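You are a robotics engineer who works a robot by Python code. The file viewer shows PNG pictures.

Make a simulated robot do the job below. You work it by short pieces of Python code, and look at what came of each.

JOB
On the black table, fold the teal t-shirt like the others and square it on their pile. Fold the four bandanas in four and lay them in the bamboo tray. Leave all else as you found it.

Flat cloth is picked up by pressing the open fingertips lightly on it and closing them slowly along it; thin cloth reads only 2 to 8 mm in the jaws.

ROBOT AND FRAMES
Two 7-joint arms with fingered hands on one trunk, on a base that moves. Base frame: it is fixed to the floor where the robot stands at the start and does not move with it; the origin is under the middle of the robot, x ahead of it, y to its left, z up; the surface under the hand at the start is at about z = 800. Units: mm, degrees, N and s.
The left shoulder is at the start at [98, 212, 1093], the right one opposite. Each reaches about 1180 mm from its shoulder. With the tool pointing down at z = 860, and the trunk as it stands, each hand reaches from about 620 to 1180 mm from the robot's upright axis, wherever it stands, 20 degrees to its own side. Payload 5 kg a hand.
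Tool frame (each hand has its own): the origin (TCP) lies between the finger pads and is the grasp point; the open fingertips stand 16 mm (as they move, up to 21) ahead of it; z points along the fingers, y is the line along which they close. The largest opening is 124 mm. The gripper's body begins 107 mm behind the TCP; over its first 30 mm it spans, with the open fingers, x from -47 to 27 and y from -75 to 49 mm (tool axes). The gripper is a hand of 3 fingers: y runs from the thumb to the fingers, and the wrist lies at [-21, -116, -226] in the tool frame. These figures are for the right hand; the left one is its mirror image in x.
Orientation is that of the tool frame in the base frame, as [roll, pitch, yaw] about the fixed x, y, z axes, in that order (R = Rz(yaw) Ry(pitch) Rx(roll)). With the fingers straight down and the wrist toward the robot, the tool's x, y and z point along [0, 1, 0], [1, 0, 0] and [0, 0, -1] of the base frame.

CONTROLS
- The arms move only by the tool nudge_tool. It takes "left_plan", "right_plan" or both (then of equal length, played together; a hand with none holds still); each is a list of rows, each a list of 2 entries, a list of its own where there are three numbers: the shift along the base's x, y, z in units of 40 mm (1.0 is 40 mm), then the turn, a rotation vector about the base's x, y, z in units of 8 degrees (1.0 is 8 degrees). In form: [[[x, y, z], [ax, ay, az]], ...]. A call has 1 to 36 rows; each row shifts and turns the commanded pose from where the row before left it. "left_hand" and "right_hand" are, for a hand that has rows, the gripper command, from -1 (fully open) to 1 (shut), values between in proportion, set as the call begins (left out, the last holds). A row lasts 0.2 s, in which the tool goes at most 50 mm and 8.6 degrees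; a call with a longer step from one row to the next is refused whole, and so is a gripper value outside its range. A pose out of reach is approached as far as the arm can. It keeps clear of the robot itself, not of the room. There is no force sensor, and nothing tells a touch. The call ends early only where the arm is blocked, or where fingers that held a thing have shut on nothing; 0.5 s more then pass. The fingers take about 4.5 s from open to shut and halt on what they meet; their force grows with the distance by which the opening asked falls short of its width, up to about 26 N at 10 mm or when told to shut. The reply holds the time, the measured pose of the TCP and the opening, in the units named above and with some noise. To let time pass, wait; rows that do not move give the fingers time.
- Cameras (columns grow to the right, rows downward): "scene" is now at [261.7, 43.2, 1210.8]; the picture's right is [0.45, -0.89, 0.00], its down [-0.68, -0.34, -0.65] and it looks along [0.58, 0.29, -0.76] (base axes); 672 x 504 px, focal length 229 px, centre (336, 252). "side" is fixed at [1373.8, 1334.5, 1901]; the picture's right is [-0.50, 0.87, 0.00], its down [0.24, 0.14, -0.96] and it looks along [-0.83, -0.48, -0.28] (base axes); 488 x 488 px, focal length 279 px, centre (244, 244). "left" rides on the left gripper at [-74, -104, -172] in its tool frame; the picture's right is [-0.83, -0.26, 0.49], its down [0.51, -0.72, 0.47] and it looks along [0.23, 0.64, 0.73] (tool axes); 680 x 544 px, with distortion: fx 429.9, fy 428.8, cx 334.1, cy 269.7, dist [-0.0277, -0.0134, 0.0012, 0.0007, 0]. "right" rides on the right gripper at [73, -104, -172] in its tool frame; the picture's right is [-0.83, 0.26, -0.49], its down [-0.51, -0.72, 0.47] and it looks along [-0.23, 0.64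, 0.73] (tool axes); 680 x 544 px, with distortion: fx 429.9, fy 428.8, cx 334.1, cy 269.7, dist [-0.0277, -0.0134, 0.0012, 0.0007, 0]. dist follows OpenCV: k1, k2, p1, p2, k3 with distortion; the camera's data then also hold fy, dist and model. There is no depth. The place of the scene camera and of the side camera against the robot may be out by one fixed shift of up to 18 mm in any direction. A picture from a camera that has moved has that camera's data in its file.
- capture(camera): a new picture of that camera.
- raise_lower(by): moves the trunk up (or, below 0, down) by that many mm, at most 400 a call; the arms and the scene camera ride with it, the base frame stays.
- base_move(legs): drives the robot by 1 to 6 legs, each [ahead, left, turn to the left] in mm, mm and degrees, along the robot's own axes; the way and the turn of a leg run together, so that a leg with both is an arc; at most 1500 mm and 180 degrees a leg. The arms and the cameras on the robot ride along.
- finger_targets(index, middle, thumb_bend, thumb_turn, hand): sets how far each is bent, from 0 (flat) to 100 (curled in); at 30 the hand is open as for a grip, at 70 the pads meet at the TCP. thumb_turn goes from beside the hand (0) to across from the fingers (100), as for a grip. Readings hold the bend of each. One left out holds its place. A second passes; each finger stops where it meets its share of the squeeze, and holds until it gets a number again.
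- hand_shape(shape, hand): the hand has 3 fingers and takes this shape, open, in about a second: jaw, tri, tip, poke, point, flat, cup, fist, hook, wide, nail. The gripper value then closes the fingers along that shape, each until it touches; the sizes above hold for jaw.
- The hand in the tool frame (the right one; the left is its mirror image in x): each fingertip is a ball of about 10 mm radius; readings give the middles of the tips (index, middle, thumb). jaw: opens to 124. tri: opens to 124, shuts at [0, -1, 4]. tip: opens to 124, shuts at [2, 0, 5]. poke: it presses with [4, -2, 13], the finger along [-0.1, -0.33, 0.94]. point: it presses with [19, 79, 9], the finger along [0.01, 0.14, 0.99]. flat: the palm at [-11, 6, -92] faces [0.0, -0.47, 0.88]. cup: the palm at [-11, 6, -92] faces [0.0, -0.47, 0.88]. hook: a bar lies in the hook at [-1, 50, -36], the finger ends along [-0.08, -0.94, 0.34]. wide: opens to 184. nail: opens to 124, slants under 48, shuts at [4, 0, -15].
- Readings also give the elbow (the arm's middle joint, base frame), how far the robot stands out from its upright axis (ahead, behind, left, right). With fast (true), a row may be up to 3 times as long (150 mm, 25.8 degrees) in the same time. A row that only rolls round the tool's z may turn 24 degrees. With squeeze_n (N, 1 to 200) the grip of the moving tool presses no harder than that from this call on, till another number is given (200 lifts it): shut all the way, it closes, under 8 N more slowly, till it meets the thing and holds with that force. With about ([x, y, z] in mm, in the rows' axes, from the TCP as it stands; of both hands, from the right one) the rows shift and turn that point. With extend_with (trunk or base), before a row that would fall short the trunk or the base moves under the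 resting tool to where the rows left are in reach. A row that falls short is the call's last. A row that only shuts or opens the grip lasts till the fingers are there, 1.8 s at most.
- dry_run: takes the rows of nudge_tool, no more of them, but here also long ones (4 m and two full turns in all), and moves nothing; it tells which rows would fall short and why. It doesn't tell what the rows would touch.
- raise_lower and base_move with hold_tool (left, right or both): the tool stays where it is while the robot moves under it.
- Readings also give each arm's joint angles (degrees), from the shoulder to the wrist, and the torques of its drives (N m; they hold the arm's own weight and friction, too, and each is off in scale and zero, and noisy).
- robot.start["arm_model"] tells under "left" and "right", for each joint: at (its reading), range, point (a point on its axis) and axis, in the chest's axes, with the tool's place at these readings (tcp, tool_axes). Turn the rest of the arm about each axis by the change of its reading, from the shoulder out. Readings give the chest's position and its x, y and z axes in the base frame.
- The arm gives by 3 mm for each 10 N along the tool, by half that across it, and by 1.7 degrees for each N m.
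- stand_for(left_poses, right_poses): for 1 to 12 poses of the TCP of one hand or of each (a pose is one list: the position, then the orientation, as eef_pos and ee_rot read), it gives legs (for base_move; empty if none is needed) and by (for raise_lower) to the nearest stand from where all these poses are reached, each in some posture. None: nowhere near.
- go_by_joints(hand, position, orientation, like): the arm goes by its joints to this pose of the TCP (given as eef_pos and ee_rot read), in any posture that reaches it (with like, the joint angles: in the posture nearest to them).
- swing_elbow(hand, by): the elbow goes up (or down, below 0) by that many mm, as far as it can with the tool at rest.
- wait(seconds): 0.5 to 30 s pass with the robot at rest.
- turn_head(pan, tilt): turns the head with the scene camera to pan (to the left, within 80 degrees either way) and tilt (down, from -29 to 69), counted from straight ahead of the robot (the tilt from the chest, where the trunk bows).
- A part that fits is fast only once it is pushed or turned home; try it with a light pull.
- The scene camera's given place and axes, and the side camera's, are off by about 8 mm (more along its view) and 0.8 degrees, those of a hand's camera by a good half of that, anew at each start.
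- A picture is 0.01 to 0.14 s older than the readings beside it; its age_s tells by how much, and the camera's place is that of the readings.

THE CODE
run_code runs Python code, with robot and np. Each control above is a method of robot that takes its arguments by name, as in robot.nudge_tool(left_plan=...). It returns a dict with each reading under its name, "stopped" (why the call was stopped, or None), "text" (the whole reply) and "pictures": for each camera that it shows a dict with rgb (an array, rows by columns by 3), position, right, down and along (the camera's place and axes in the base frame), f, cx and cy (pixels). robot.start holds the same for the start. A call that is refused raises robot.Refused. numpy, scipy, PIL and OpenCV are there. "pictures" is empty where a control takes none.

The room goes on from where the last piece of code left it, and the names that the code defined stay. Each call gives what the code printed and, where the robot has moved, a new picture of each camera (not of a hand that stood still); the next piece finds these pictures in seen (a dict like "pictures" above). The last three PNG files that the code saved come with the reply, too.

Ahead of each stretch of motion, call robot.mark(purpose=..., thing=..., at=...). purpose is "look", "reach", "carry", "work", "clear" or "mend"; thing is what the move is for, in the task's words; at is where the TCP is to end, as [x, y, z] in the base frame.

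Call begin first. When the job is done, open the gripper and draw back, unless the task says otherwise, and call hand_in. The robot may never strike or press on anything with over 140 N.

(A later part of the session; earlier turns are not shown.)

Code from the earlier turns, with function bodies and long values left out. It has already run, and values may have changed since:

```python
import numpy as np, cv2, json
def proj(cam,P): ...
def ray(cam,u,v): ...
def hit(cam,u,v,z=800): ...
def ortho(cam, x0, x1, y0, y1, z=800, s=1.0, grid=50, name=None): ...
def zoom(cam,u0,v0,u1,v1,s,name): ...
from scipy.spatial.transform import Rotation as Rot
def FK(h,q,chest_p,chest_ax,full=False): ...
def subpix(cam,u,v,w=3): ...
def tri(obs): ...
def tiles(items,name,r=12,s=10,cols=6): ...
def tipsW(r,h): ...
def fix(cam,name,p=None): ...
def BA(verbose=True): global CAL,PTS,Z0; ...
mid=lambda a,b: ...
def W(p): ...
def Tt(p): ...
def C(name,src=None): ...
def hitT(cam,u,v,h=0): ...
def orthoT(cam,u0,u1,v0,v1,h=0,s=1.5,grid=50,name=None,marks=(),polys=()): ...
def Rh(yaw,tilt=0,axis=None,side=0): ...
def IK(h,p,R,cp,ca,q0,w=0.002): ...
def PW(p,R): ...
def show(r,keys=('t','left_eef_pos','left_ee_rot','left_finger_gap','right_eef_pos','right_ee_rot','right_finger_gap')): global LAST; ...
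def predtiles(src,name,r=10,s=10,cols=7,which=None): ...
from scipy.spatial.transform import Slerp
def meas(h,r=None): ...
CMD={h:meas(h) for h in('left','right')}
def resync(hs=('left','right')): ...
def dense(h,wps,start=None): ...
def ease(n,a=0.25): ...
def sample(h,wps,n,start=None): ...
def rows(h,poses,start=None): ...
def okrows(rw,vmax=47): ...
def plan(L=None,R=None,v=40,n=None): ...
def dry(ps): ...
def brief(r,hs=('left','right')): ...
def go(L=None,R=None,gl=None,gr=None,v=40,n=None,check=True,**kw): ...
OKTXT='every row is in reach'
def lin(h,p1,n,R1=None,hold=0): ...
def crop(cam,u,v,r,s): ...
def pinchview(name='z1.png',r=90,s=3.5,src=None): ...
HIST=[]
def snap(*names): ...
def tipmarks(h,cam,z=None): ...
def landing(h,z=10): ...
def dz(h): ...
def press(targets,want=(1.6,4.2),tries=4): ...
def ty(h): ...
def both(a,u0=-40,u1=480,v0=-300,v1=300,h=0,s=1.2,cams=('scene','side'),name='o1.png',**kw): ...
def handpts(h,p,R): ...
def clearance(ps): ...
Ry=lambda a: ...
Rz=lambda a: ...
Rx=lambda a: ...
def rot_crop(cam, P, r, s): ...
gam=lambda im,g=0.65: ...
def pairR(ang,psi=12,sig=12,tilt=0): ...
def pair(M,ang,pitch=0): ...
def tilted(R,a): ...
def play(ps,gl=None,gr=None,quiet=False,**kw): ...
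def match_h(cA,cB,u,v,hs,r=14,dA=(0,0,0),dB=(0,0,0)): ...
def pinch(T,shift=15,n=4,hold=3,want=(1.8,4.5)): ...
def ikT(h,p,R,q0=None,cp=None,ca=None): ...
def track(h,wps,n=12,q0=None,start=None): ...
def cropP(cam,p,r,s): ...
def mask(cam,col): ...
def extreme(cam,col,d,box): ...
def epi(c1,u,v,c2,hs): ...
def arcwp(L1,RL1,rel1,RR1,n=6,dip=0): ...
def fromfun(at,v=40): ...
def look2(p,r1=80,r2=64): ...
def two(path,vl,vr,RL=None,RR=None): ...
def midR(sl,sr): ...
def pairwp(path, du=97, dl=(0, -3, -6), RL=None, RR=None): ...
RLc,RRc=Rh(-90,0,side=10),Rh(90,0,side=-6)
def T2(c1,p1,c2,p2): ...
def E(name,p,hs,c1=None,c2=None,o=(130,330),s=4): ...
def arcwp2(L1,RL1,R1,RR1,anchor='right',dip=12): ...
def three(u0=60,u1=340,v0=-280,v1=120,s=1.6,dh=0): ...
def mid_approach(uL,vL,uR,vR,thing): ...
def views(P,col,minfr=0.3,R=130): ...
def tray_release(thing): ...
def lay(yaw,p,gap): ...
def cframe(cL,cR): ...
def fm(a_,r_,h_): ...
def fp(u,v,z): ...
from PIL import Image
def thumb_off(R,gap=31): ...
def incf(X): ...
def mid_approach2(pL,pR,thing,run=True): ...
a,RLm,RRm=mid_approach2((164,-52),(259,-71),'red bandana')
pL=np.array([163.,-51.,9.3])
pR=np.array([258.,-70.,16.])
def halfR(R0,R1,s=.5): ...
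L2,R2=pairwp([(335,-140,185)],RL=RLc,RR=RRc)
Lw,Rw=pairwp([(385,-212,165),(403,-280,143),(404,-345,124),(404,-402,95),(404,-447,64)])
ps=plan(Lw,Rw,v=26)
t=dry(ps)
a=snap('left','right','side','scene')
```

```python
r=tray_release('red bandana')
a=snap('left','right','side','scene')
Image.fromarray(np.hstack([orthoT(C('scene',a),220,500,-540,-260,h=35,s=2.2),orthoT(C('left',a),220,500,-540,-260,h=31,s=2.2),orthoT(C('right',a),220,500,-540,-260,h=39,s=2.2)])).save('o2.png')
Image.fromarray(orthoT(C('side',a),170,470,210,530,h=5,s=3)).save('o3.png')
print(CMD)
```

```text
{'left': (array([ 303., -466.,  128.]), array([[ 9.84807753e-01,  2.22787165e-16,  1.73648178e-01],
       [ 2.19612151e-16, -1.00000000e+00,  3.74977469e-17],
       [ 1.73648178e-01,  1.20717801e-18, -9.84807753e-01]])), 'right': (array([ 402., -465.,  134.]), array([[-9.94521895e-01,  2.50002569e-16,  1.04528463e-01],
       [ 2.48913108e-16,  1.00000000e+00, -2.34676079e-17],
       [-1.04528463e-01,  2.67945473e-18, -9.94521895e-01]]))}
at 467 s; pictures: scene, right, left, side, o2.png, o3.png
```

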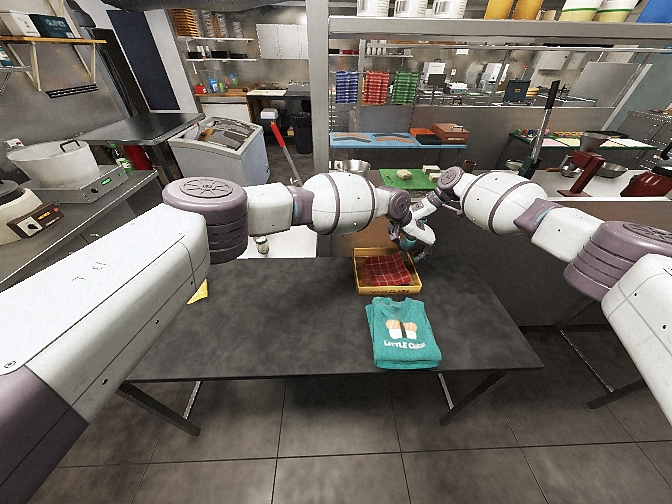

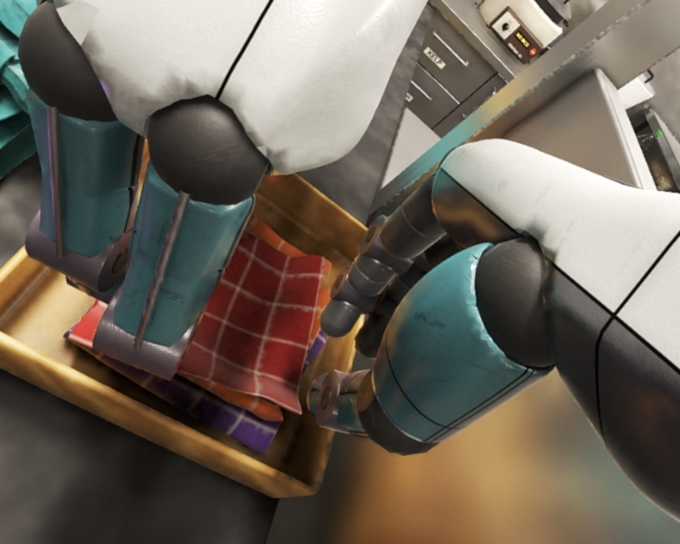

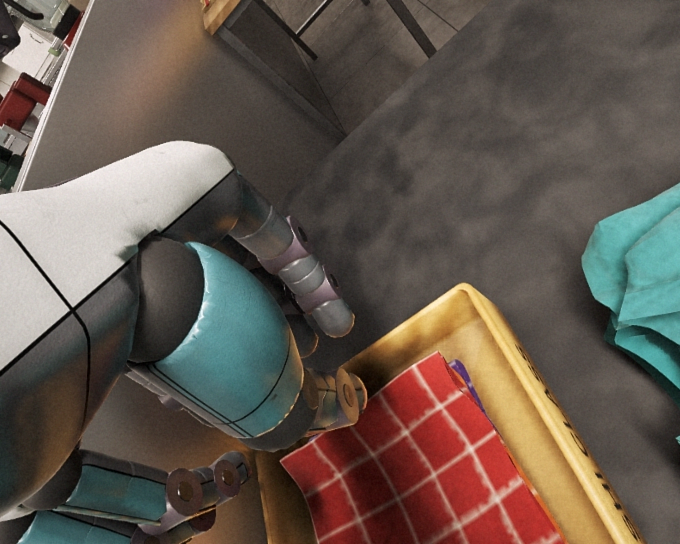

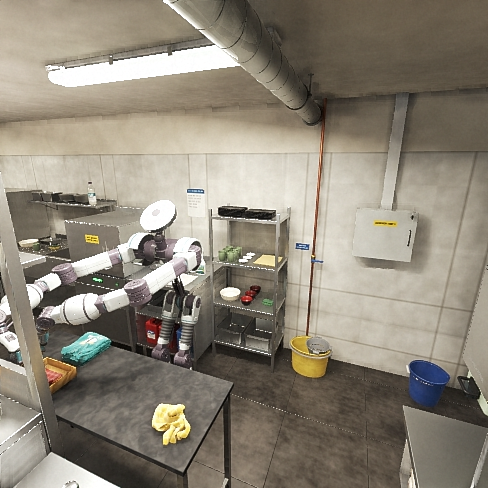

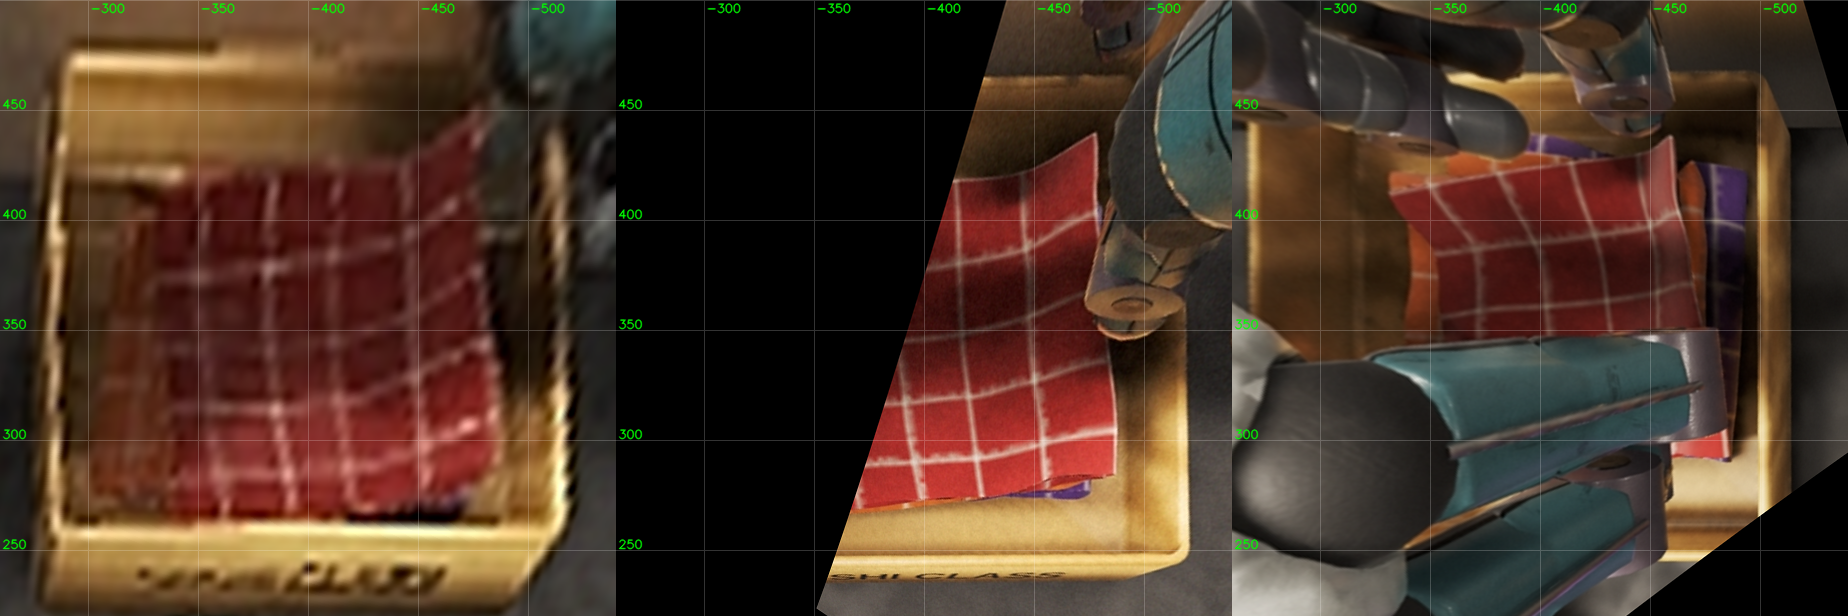

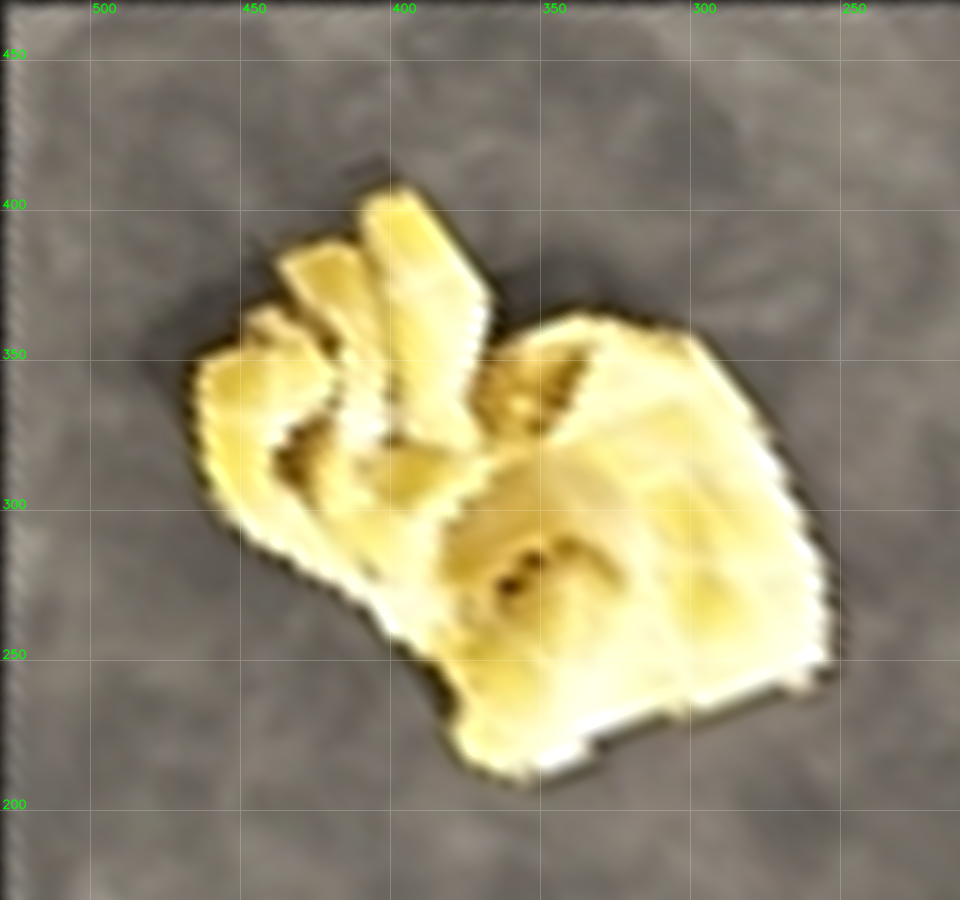

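```python
Lw=[(np.array([290,-330,150.]),None),(np.array([270,0,150.]),Rh(-98,0,side=4)),(np.array([278,300,85.]),Rh(-110,0.5))]
Rw=[(np.array([395,-440,160.]),None),(np.array([300,-340,190.]),Rh(55,0,side=15)),(np.array([160,-235,185.]),Rh(15,0,side=35))]
ps=plan(Lw,Rw,v=45);print(len(ps['left']),clearance(ps))
t=dry(ps);print(t)
print(track('left',Lw),track('right',Rw))
```

```text
22 [24, 24, 24, 28, 39, 42, 45, 58, 79, 104, 132, 163, 194, 227, 261, 295, 331, 365, 393, 415, 430, 438]
every row is in reach
left fingertips at the last pose, as now bent (base frame): [[662.0, 495.0, 882.0], [684.0, 490.0, 882.0], [678.0, 533.0, 882.0]]
right fingertips at the last pose, as now bent (base frame): [[650.0, -16.0, 987.0], [659.0, -34.0, 973.0], [617.0, -39.0, 982.0]]
(array([  95.81669428,   48.6666987 ,  -93.35284681,   51.94707301,
        126.9713339 ,  -87.05274657, -112.96904039]), np.float64(0.00015586139103999425), np.float64(25.307762996262717)) (array([ 94.67653277,  60.35076956, -93.08482691, 119.10579048,
        64.00150482, -31.50389495,  64.74957573]), np.float64(0.00013644111407192465), np.float64(24.89420952051144))
at 467 s; pictures: scene, side
```

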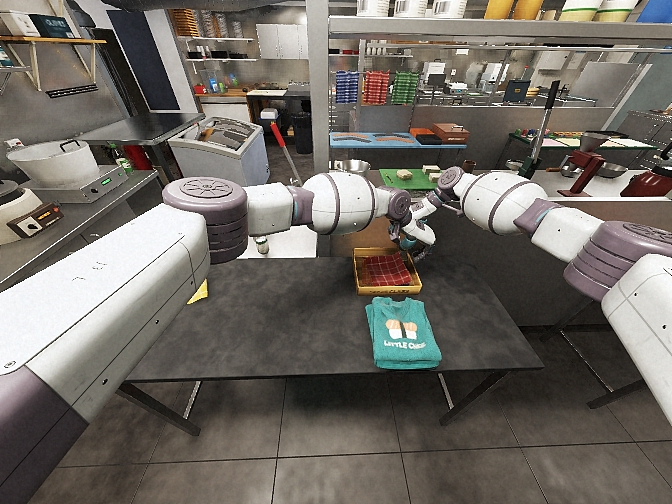

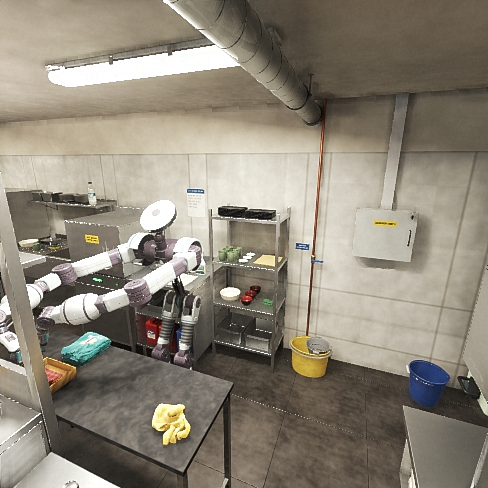

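```python
robot.mark(purpose='reach',thing='yellow bandana, corner',at=list(W(np.array([280,306,9.]))))
r=play(ps,0.3,0.45)
a=snap('left','right','side','scene')
Image.fromarray(np.hstack([orthoT(C('left',a),190,400,210,430,h=-3,s=4,grid=20,marks=landing('left')),orthoT(C('scene',a),190,400,210,430,h=2,s=4,grid=20,marks=landing('left'))])).save('o1.png')
```

```text
t471.7 left T [278.3 300.6  85.5] dev [0.3 0.6 0.5] [-0.3 -0.2 -0. ] gap 43.5 bend [56.0, 56.0, 56.0, 100.0] tips [[259.3, 273.8, 81.1], [283.1, 266.4, 81.6], [290.2, 331.4, 81.0]] q [96, 49, -93, 52, 127, -87, -113] elb [-89. 391. 430.]
t471.7 right T [ 160.5 -232.7  185.3] dev [0.5 2.3 0.3] [-0.1  0.1 -0.4] gap 32.3 bend [59.0, 59.0, 60.0, 100.0] tips [[182.8, -215.8, 186.8], [188.8, -234.2, 171.6], [133.5, -237.0, 182.2]] q [100, 60, -100, 119, 62, -29, 68] elb [-149. -764.  464.]
at 472 s; pictures: scene, right, left, side, o1.png
```

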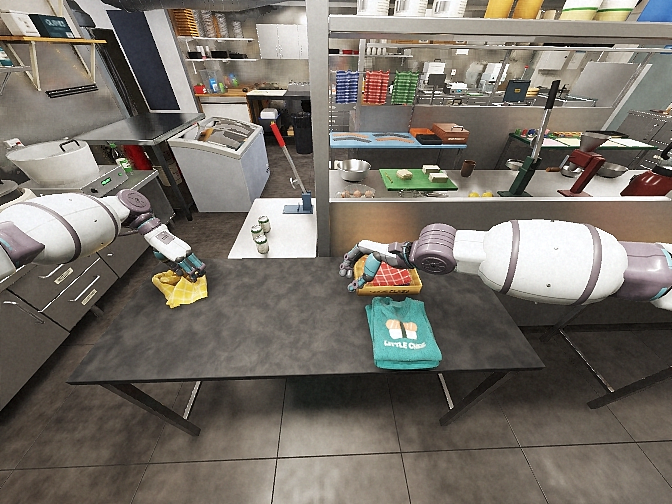

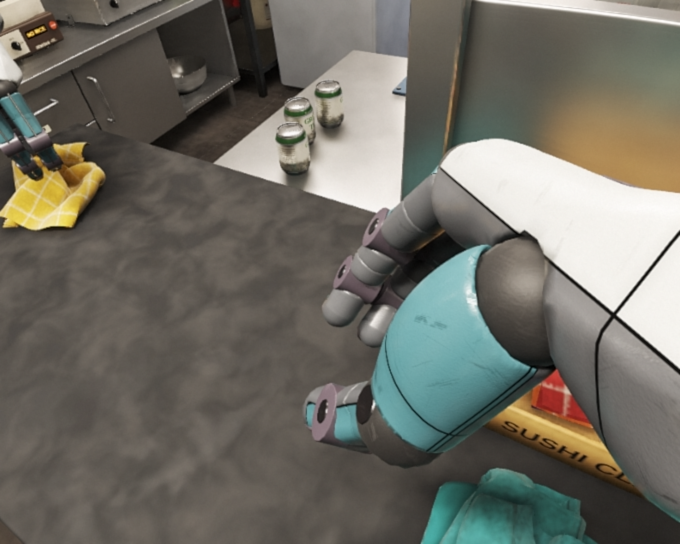

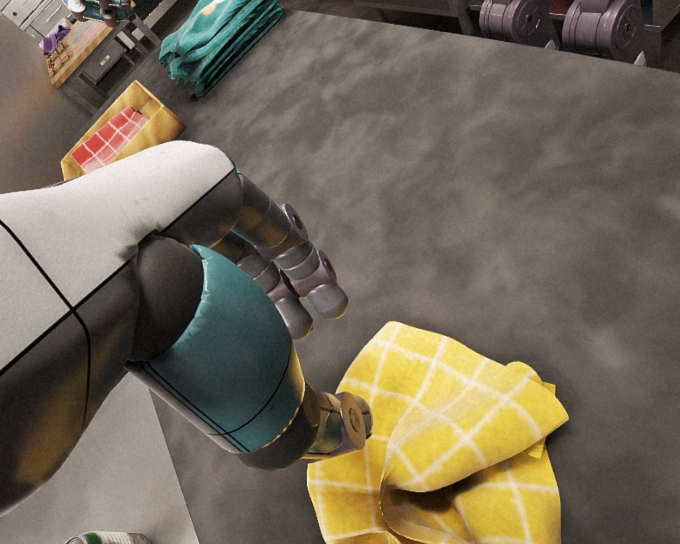

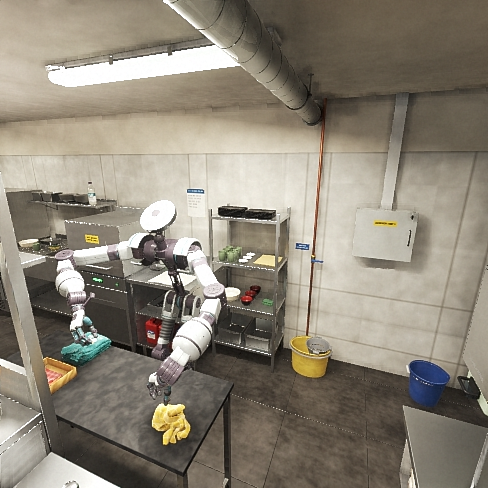

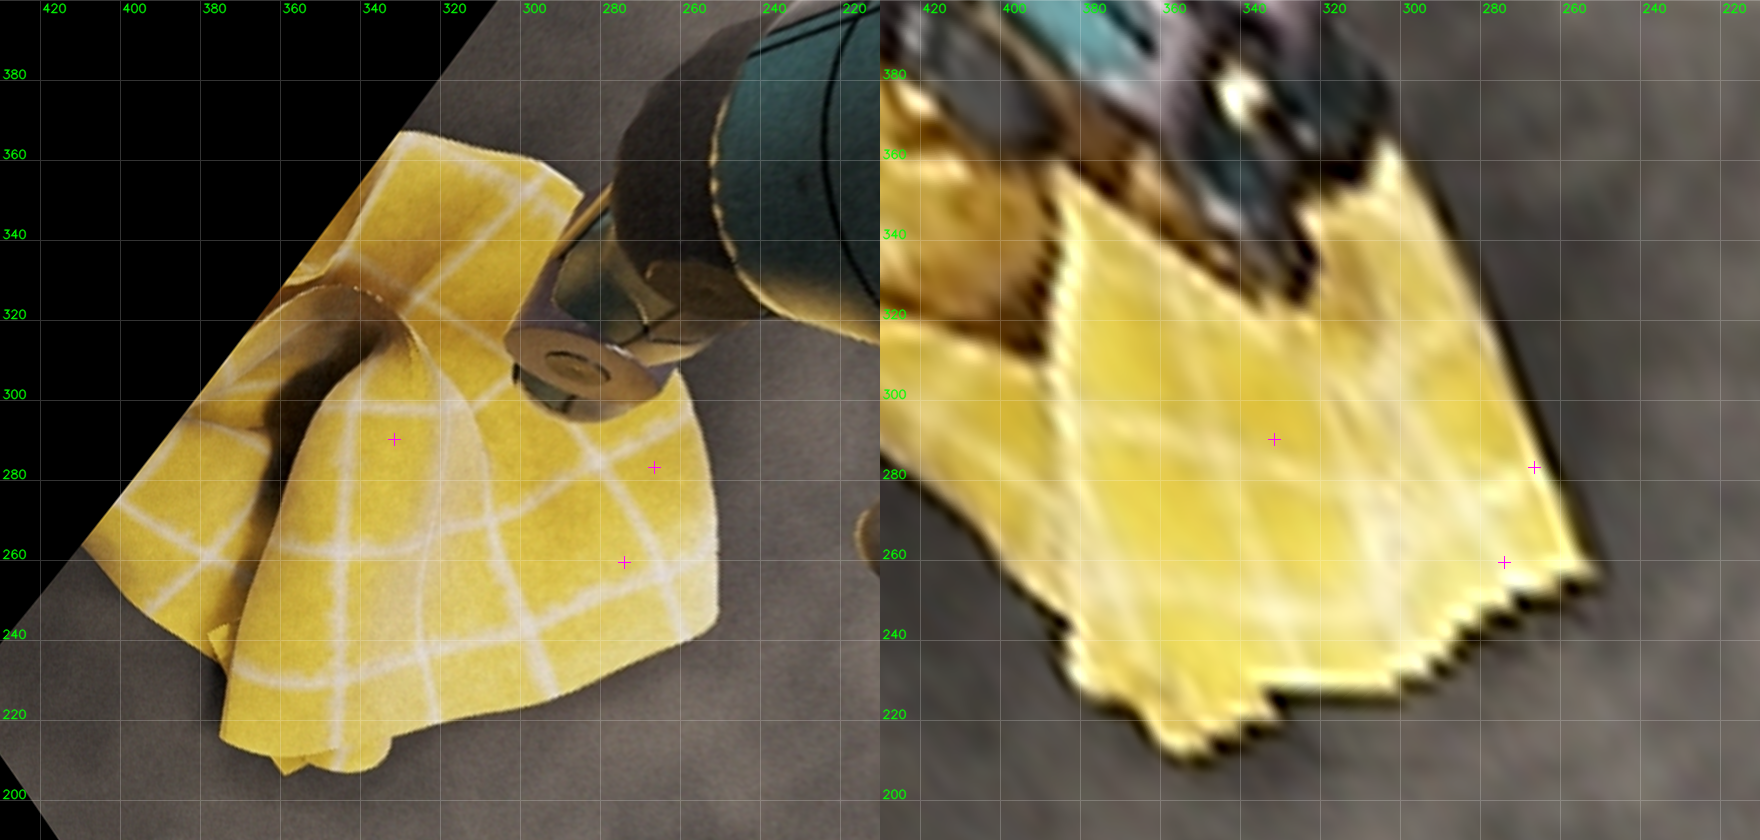

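```python
Image.fromarray(a['left']['rgb']).crop((290,300,590,544)).resize((1350,1098),Image.LANCZOS).save('l_c.png')
i1=Image.fromarray(a['right']['rgb']).crop((0,125,120,245)).resize((840,840),Image.LANCZOS)
i2=Image.fromarray(a['side']['rgb']).crop((142,395,202,455)).resize((840,840),Image.LANCZOS)
Image.fromarray(np.hstack([np.array(i1),np.array(i2)])).save('c.png')
# earlier hand-camera pictures that show the yellow one
out=[]
for i,hh in enumerate(HIST):
    for k in('left','right'):
        if k in hh:
            c=fix(hh[k],k)
            try:
                P=[proj(c,W(np.array(x,float))) for x in[(260,260,10),(215,360,10),(320,450,10),(400,400,10),(350,300,10)]]
            except Exception as e: continue
            ins=sum(0<p[0]<680 and 0<p[1]<544 for p in P)
            if ins>=4:
                rgb=hh[k]['rgb'].astype(int);m=(rgb[...,0]>130)&(rgb[...,1]>0.72*rgb[...,0])&(rgb[...,2]<0.5*rgb[...,0])
                x0,y0=np.min(P,0).astype(int)-10;x1,y1=np.max(P,0).astype(int)+10
                out.append((int(m[max(y0,0):y1,max(x0,0):x1].sum()),i,k,ins,np.round(Tt(c['position'])).tolist()))
print(sorted(out,reverse=True)[:14])
```

```text
[(11446, 14, 'left', np.int64(4), [70.0, 280.0, 314.0]), (11435, 18, 'left', np.int64(4), [70.0, 280.0, 314.0]), (11402, 13, 'left', np.int64(4), [70.0, 280.0, 314.0]), (6933, 93, 'left', np.int64(4), [5.0, 326.0, 241.0]), (3746, 60, 'right', np.int64(5), [169.0, -186.0, 219.0]), (3634, 89, 'right', np.int64(5), [193.0, -194.0, 218.0]), (3592, 61, 'right', np.int64(5), [166.0, -187.0, 188.0]), (3547, 86, 'left', np.int64(4), [19.0, -48.0, 143.0]), (3378, 90, 'right', np.int64(5), [187.0, -194.0, 187.0]), (3188, 49, 'left', np.int64(5), [213.0, -157.0, 507.0]), (3174, 50, 'left', np.int64(5), [213.0, -157.0, 507.0]), (3171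, 52, 'left', np.int64(5), [212.0, -157.0, 508.0]), (3156, 51, 'left', np.int64(5), [212.0, -157.0, 508.0]), (3135, 126, 'right', np.int64(5), [73.0, -293.0, 369.0])]
at 472 s; pictures: l_c.png, c.png
```

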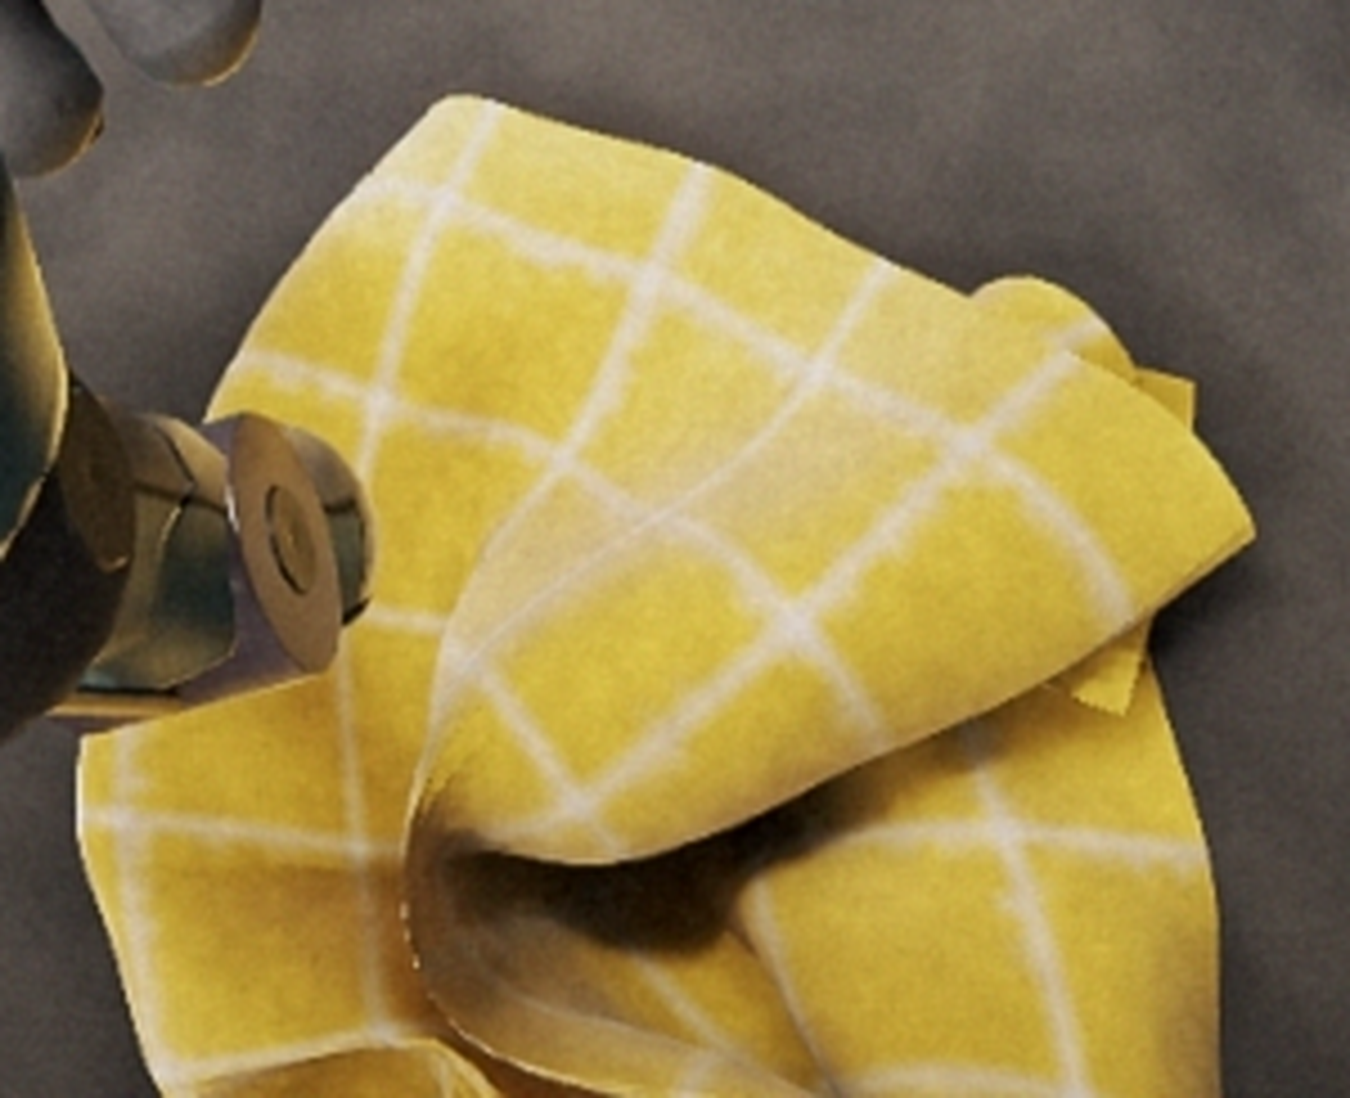

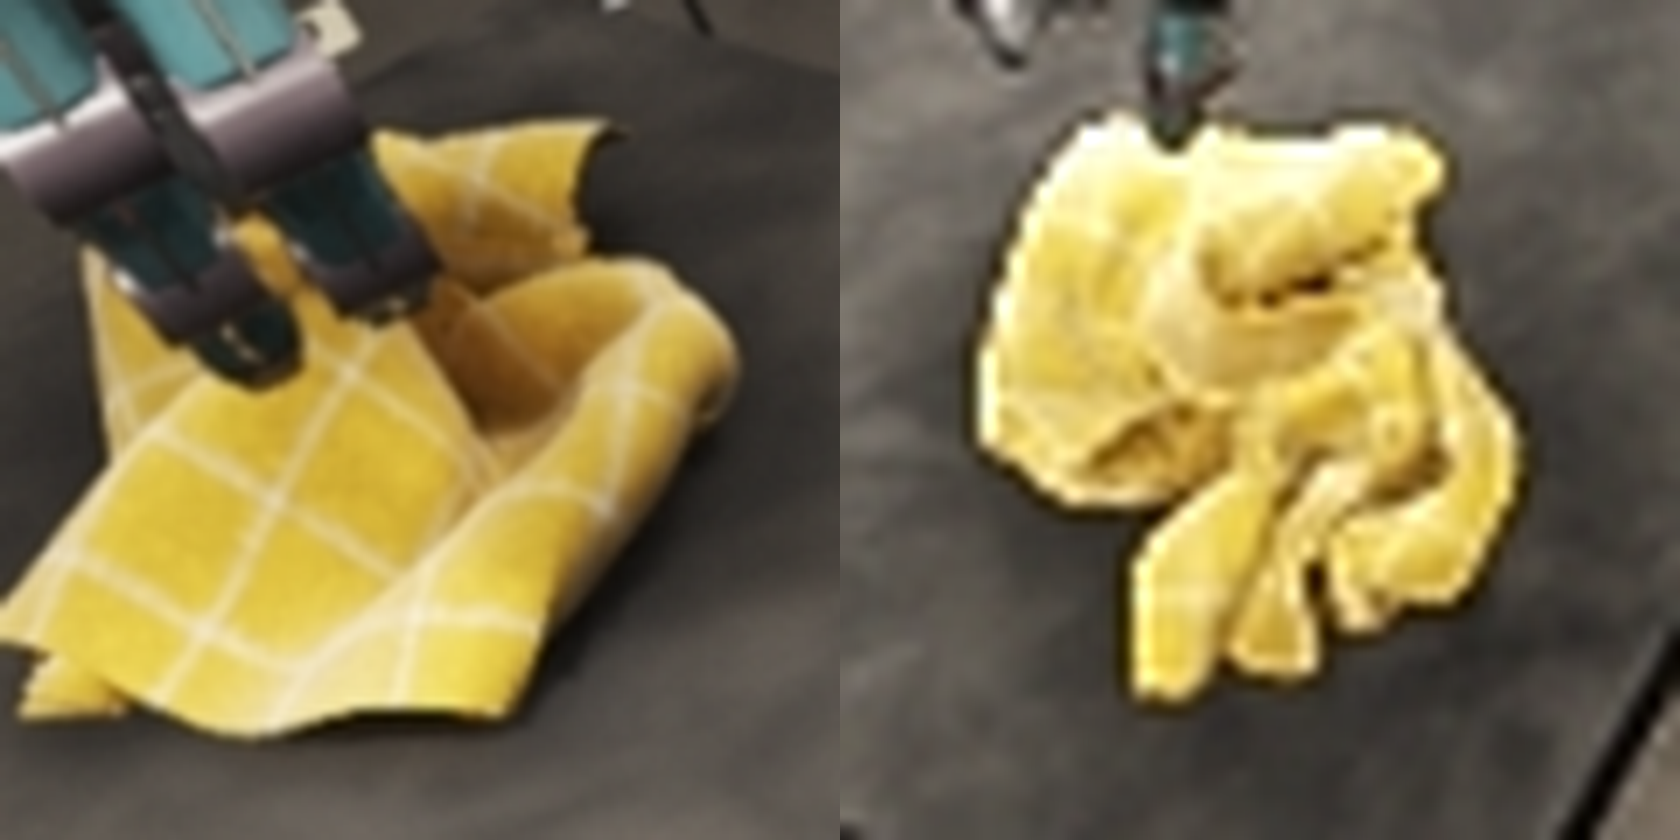

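```python
def ycrop(i,k,size=820,R=130):
    c=fix(HIST[i][k],k);P0=W(np.array([310,365,15.]));p=proj(c,P0);d=np.linalg.norm(P0-c['position']);r=int(430*R/d*1.15)
    x0,y0=int(p[0])-r,int(p[1])-r
    print(i,k,(x0,y0),size/(2*r))
    return np.array(Image.fromarray(c['rgb']).crop((x0,y0,x0+2*r,y0+2*r)).resize((size,size),Image.LANCZOS))
Image.fromarray(np.hstack([ycrop(14,'left'),ycrop(93,'left')])).save('c1.png')
Image.fromarray(np.hstack([ycrop(60,'right'),ycrop(49,'left')])).save('c2.png')
```

```text
14 left (91, 299) 2.5153374233128836
93 left (-38, 318) 2.4404761904761907
60 right (350, -20) 3.8679245283018866
49 left (248, 139) 4.659090909090909
at 472 s; pictures: c1.png, c2.png
```

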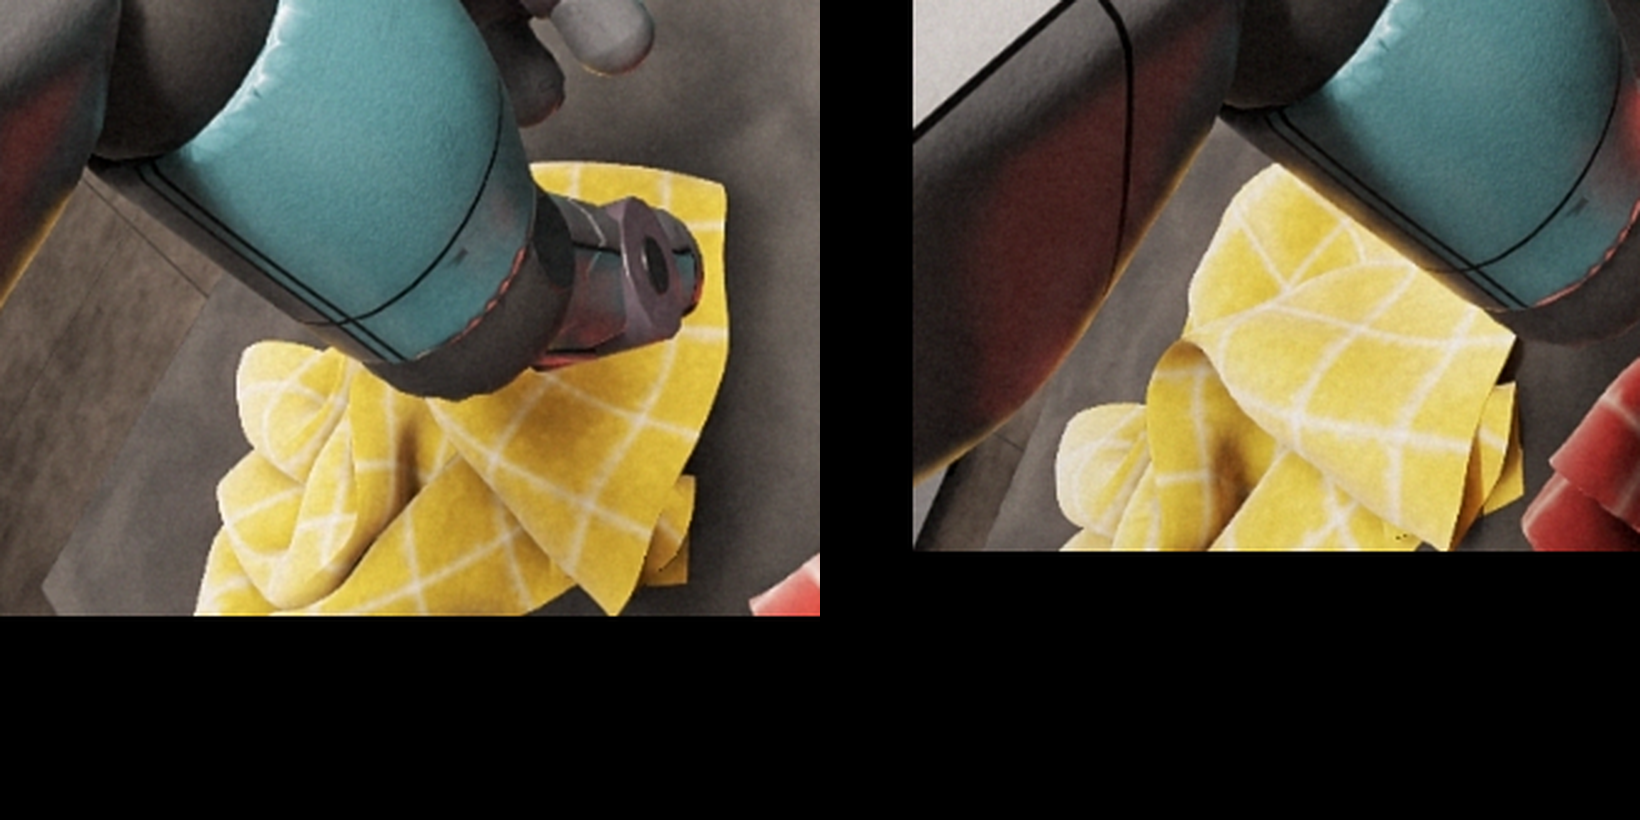

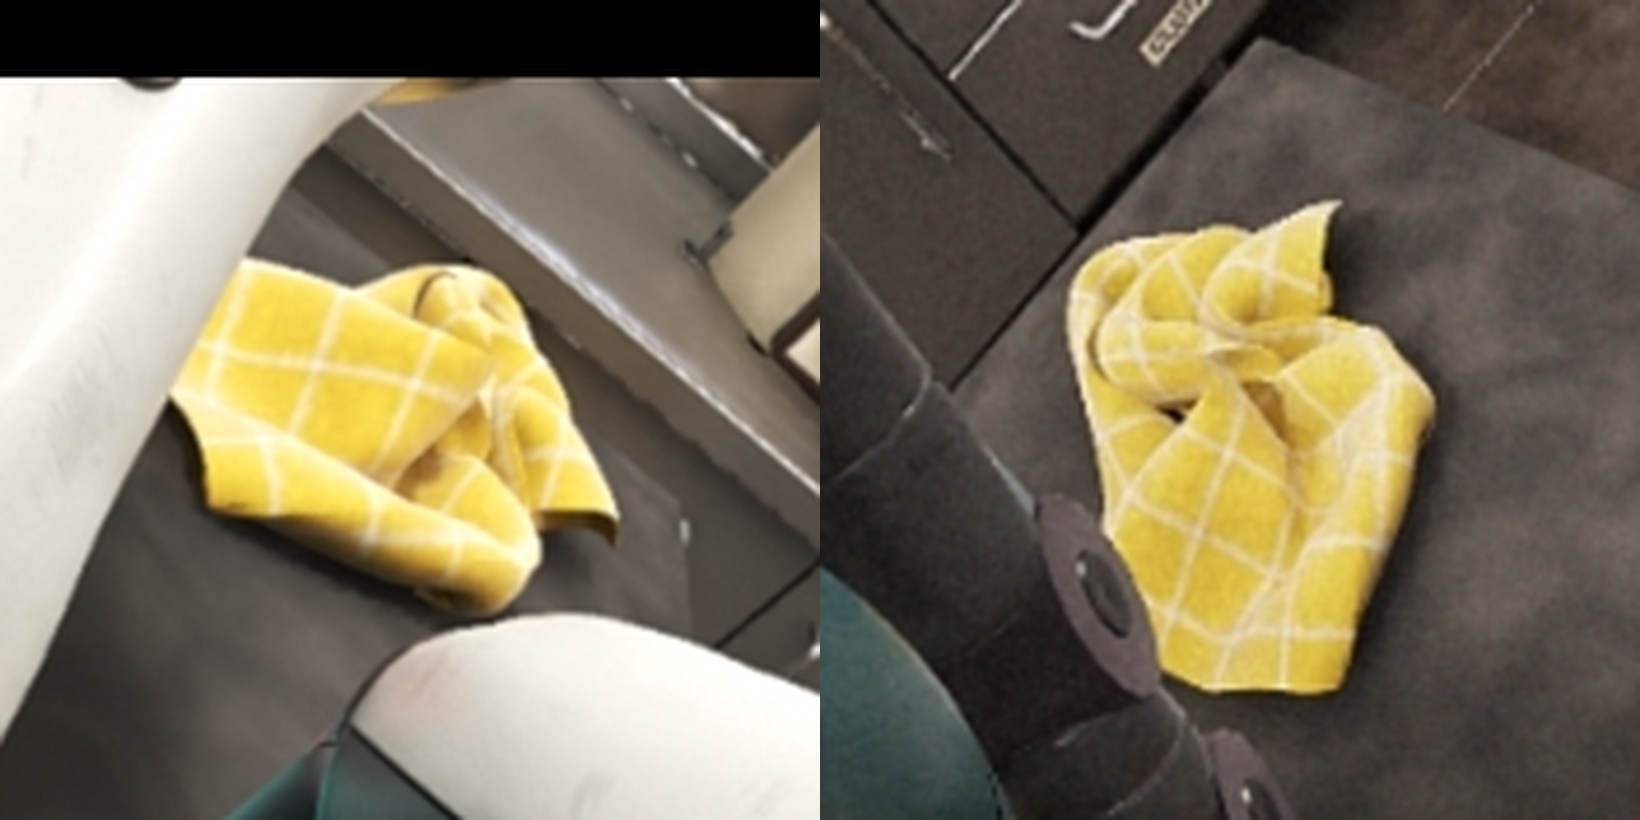

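```python
cl=C('left',a);c14=fix(HIST[14]['left'],'left');c93=fix(HIST[93]['left'],'left')
f0=lambda x,y:(290+x/4.5-.4,300+y/4.5-.4)
f14=lambda x,y:(91+x/2.5153-.3,299+y/2.5153-.3)
f93=lambda x,y:(-38+(x-820)/2.4405-.3,318+y/2.4405-.3)
pts={'P3':((820,372),(645,428),(1443,345)),'P4':((972,447),(587,510),(1400,438)),'P5':((797,625),(495,465),(1295,420)),'F':((1255,535),(615,614),(1448,548)),'Ed':((1068,355),(650,533),(1475,447)),'A':((1195,383),(688,583),(1522,495)),'Ec':((885,262),(692,442),(1512,345)),'Y1':((465,97),(722,187),None),'P6':((580,805),None,(1218,365))}
for k,(p0,p1,p2) in pts.items():
    L=[(cl,*f0(*p0))]
    if p1: L.append((c14,*f14(*p1)))
    if p2: L.append((c93,*f93(*p2)))
    X,e=tri(L);print(k,Tt(X).round(0),np.round(e,1))
```

```text
P3 [236. 330.   9.] [0.4 2.2 1.9]
P4 [232. 354.  21.] [0.6 1.1 1.3]
P5 [259. 357.  33.] [0.5 0.5 1. ]
F [218. 376.   6.] [1.6 2.  0.5]
Ed [216. 351.  11.] [0.8 2.1 1.7]
A [207. 359.  -3.] [0.6 1.7 1.4]
Ec [220. 325.   4.] [1.1 1.5 2.1]
Y1 [245. 257.   8.] [4. 4.]
P6 [290. 353.  38.] [2. 2.]
at 472 s; pictures: none, as the robot has not moved
```

```python
for p in[(1010,832),(1078,1095),(1205,860),(1135,625),(882,745),(562,458),(650,275),(483,667)]:
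    out=[]
    for h in(0,10,20,30,40):
        X=hitT(cl,*f0(*p),h);q=proj(c14,W(X));q2=proj(c93,W(X))
        out.append((h,X[:2].round().tolist(),[round((q[0]-91)*2.5153),round((q[1]-299)*2.5153)],[round((q2[0]+38)*2.4405+820),round((q2[1]-318)*2.4405)]))
    print(p);[print('   ',o_) for o_ in out]
```

```text
(1010, 832)
    (0, [260.0, 379.0], [518, 543], [1354, 512])
    (10, [260.0, 381.0], [498, 548], [1326, 518])
    (20, [259.0, 383.0], [476, 554], [1295, 524])
    (30, [258.0, 384.0], [454, 560], [1263, 530])
    (40, [258.0, 386.0], [430, 566], [1230, 537])
(1078, 1095)
    (0, [275.0, 401.0], [453, 584], [1293, 583])
    (10, [273.0, 402.0], [434, 588], [1266, 588])
    (20, [272.0, 403.0], [413, 593], [1236, 593])
    (30, [271.0, 404.0], [392, 598], [1206, 598])
    (40, [270.0, 405.0], [370, 603], [1173, 603])
(1205, 860)
    (0, [247.0, 394.0], [523, 619], [1365, 589])
    (10, [247.0, 395.0], [502, 624], [1335, 594])
    (20, [247.0, 397.0], [480, 628], [1303, 599])
    (30, [247.0, 398.0], [456, 633], [1270, 604])
    (40, [247.0, 399.0], [432, 638], [1234, 610])
(1135, 625)
    (0, [233.0, 373.0], [591, 580], [1426, 518])
    (10, [234.0, 375.0], [568, 585], [1395, 524])
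    (20, [234.0, 377.0], [544, 590], [1363, 531])
    (30, [234.0, 380.0], [519, 596], [1328, 537])
    (40, [235.0, 382.0], [493, 602], [1292, 544])
(882, 745)
    (0, [264.0, 363.0], [535, 486], [1366, 447])
    (10, [263.0, 365.0], [515, 493], [1338, 454])
    (20, [263.0, 368.0], [493, 499], [1308, 460])
    (30, [262.0, 370.0], [471, 506], [1277, 467])
    (40, [261.0, 373.0], [447, 513], [1244, 475])
(562, 458)
    (0, [270.0, 309.0], [606, 318], [1420, 255])
    (10, [269.0, 313.0], [585, 327], [1393, 263])
    (20, [268.0, 318.0], [563, 335], [1365, 272])
    (30, [267.0, 322.0], [541, 345], [1335, 281])
    (40, [266.0, 327.0], [517, 354], [1303, 290])
(650, 275)
    (0, [243.0, 299.0], [683, 330], [1491, 236])
    (10, [243.0, 304.0], [660, 338], [1462, 245])
    (20, [243.0, 309.0], [636, 347], [1432, 254])
    (30, [243.0, 314.0], [611, 357], [1400, 263])
    (40, [243.0, 319.0], [585, 367], [1366, 274])
(483, 667)
    (0, [296.0, 321.0], [531, 316], [1350, 282])
    (10, [294.0, 325.0], [512, 324], [1325, 290])
    (20, [292.0, 329.0], [492, 332], [1299, 297])
    (30, [290.0, 334.0], [471, 341], [1270, 306])
    (40, [288.0, 338.0], [449, 351], [1240, 315])
at 472 s; pictures: none, as the robot has not moved
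```

```python
Ry=Rh(-108,-6)
p0=np.array([252,355,23.])
robot.mark(purpose='reach',thing='yellow bandana, top fold',at=list(W(p0)))
r=go([(np.array([258,346,62.]),Rh(-108,-4)),(np.array([252,355,42.]),Ry),(p0,Ry)],v=20)
a=snap('left');Image.fromarray(a['left']['rgb']).save('l0.png')
p1=p0-9*Ry[:,1]+[0,0,-2]
r=play({'left':lin('left',p1,3,hold=3)},1,None)
robot.mark(purpose='carry',thing='yellow bandana, lift',at=list(W(np.array([245,340,95.]))))
r=go([(np.array([245,340,95.]),Rh(-104,-2))],v=22)
a=snap('left','right','side','scene')
o=look2(np.array([260,350,50.]),50,36)
```

```text
t473.6 left T [252.7 355.   23.2] dev [ 0.7 -0.   0.2] [-0.3 -0.1  0.2] gap 43.5 bend [56.0, 56.0, 56.0, 100.0] tips [[235.0, 328.1, 15.3], [259.0, 321.6, 15.8], [263.5, 386.5, 22.5]] q [92, 52, -94, 54, 122, -80, -115] elb [-113.  410.  414.]
t475.2 left T [255.1 363.   22. ] dev [ 0.4 -0.5  0.1] [-0.3 -0.1  0.2] gap 6.4 bend [69.0, 68.0, 67.0, 100.0] tips [[244.2, 356.5, 16.6], [266.0, 345.8, 15.8], [260.4, 378.6, 18.8]] q [93, 52, -96, 52, 124, -81, -116] elb [-110.  408.  416.]
t477.0 left T [245.9 339.9  95.6] dev [ 0.9 -0.1  0.6] [ 0.1 -0.2 -0.1] gap 0.0 bend [68.0, 71.0, 70.0, 100.0] tips [[234.5, 335.0, 88.6], [259.8, 330.9, 90.2], [248.9, 349.5, 91.6]] q [97, 56, -94, 61, 126, -82, -107] elb [-134.  434.  447.]
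at 477 s; pictures: scene, left, side, l0.png, s.png
```

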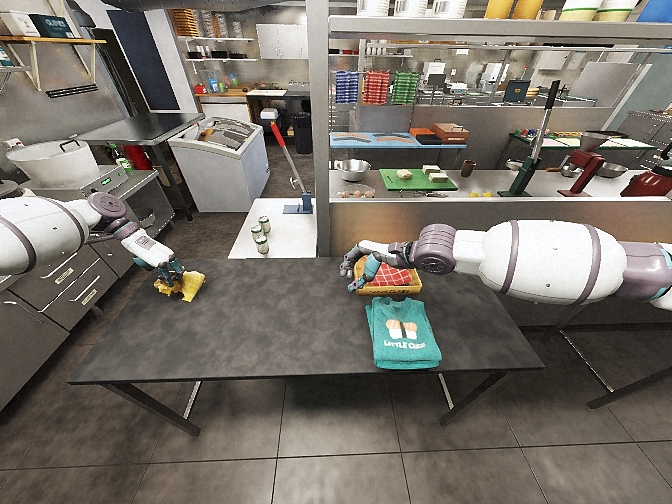

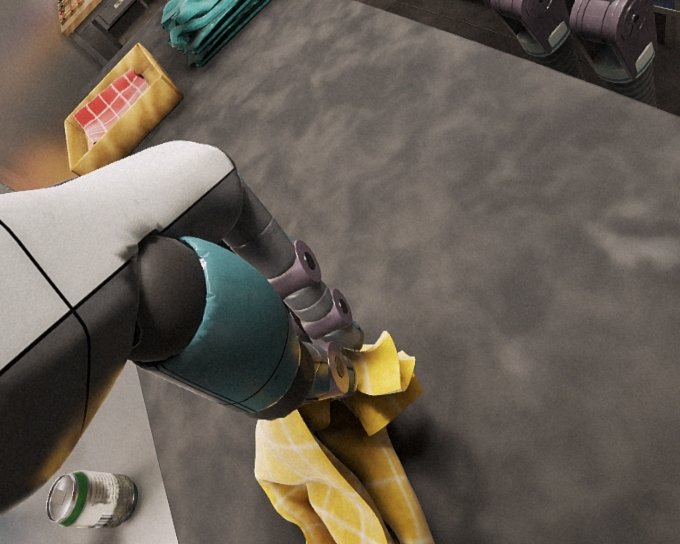

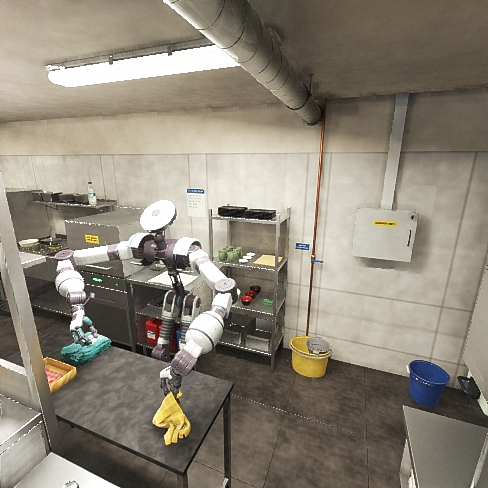

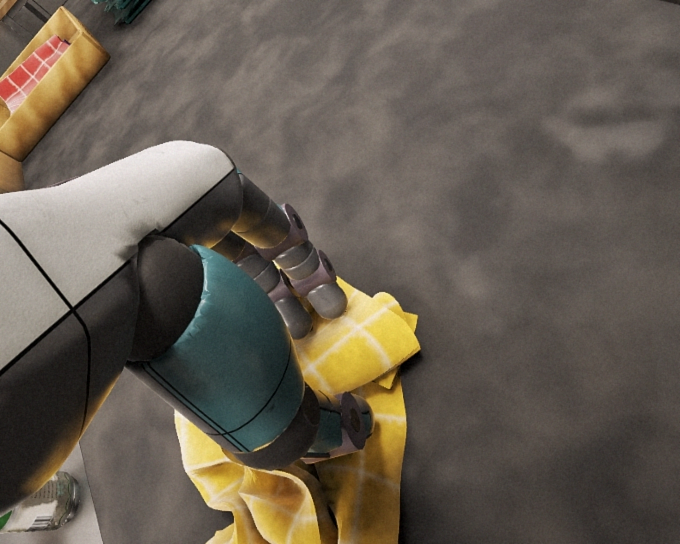

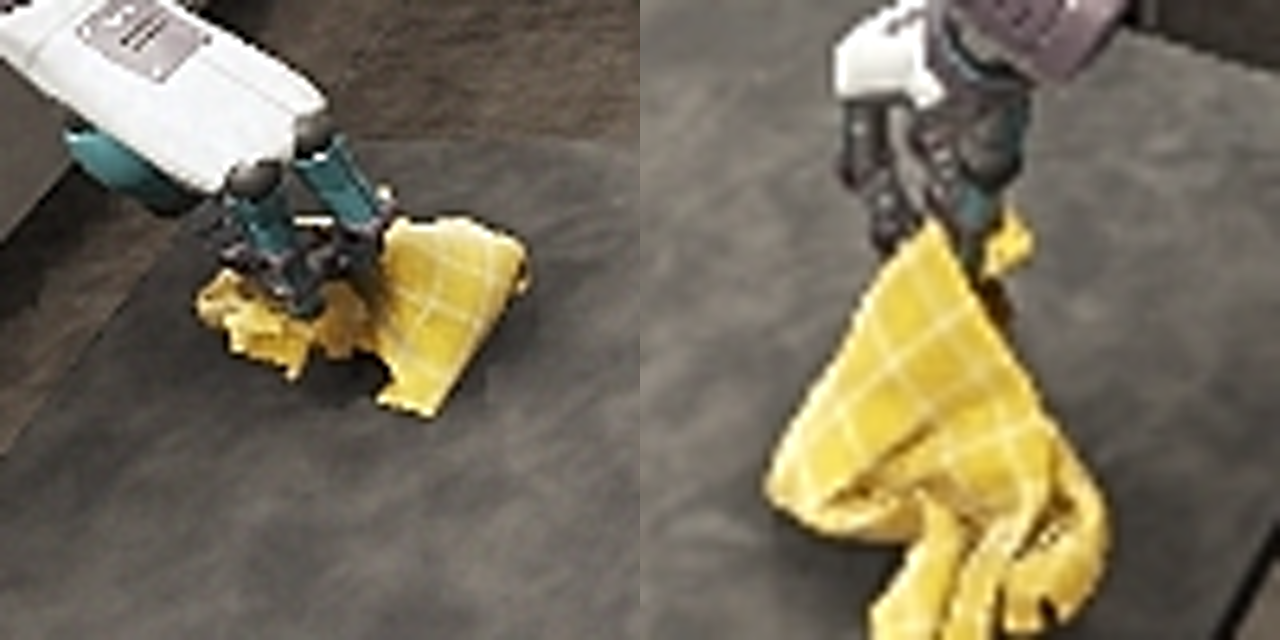

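```python
Lw=[(np.array([225,270,215.]),Rh(-98,0,side=14)),(np.array([185,140,320.]),Rh(-92,0,side=28)),(np.array([160,20,350.]),Rh(-88,0,side=35))]
ps=plan(Lw,None,v=36);print(len(ps['left']),clearance(ps))
t=dry(ps);assert t.lower().startswith(OKTXT),t
robot.mark(purpose='carry',thing='yellow bandana, hang it to free a corner',at=list(W(Lw[-1][0])))
r=play(ps)
a=snap('left','right','side','scene')
o=look2(np.array([160,10,210.]),110,64);print(o)
Image.fromarray(a['right']['rgb']).save('r_now.png')
```

```text
16 [467, 460, 449, 434, 419, 403, 387, 369, 349, 328, 307, 284, 261, 244, 231, 222]
t480.8 left T [161.3  19.7 351. ] dev [ 1.3 -0.3  1. ] [-0.2 -0.2 -0.1] gap 0.0 bend [68.0, 71.0, 70.0, 100.0] tips [[157.4, 11.7, 339.9], [177.0, 15.0, 357.4], [164.0, 29.7, 347.7]] q [112, 69, -88, 128, 85, -44, -38] elb [-217.  489.  522.]
((147, 165), (63, 279))
at 482 s; pictures: scene, left, side, s.png, r_now.png
```

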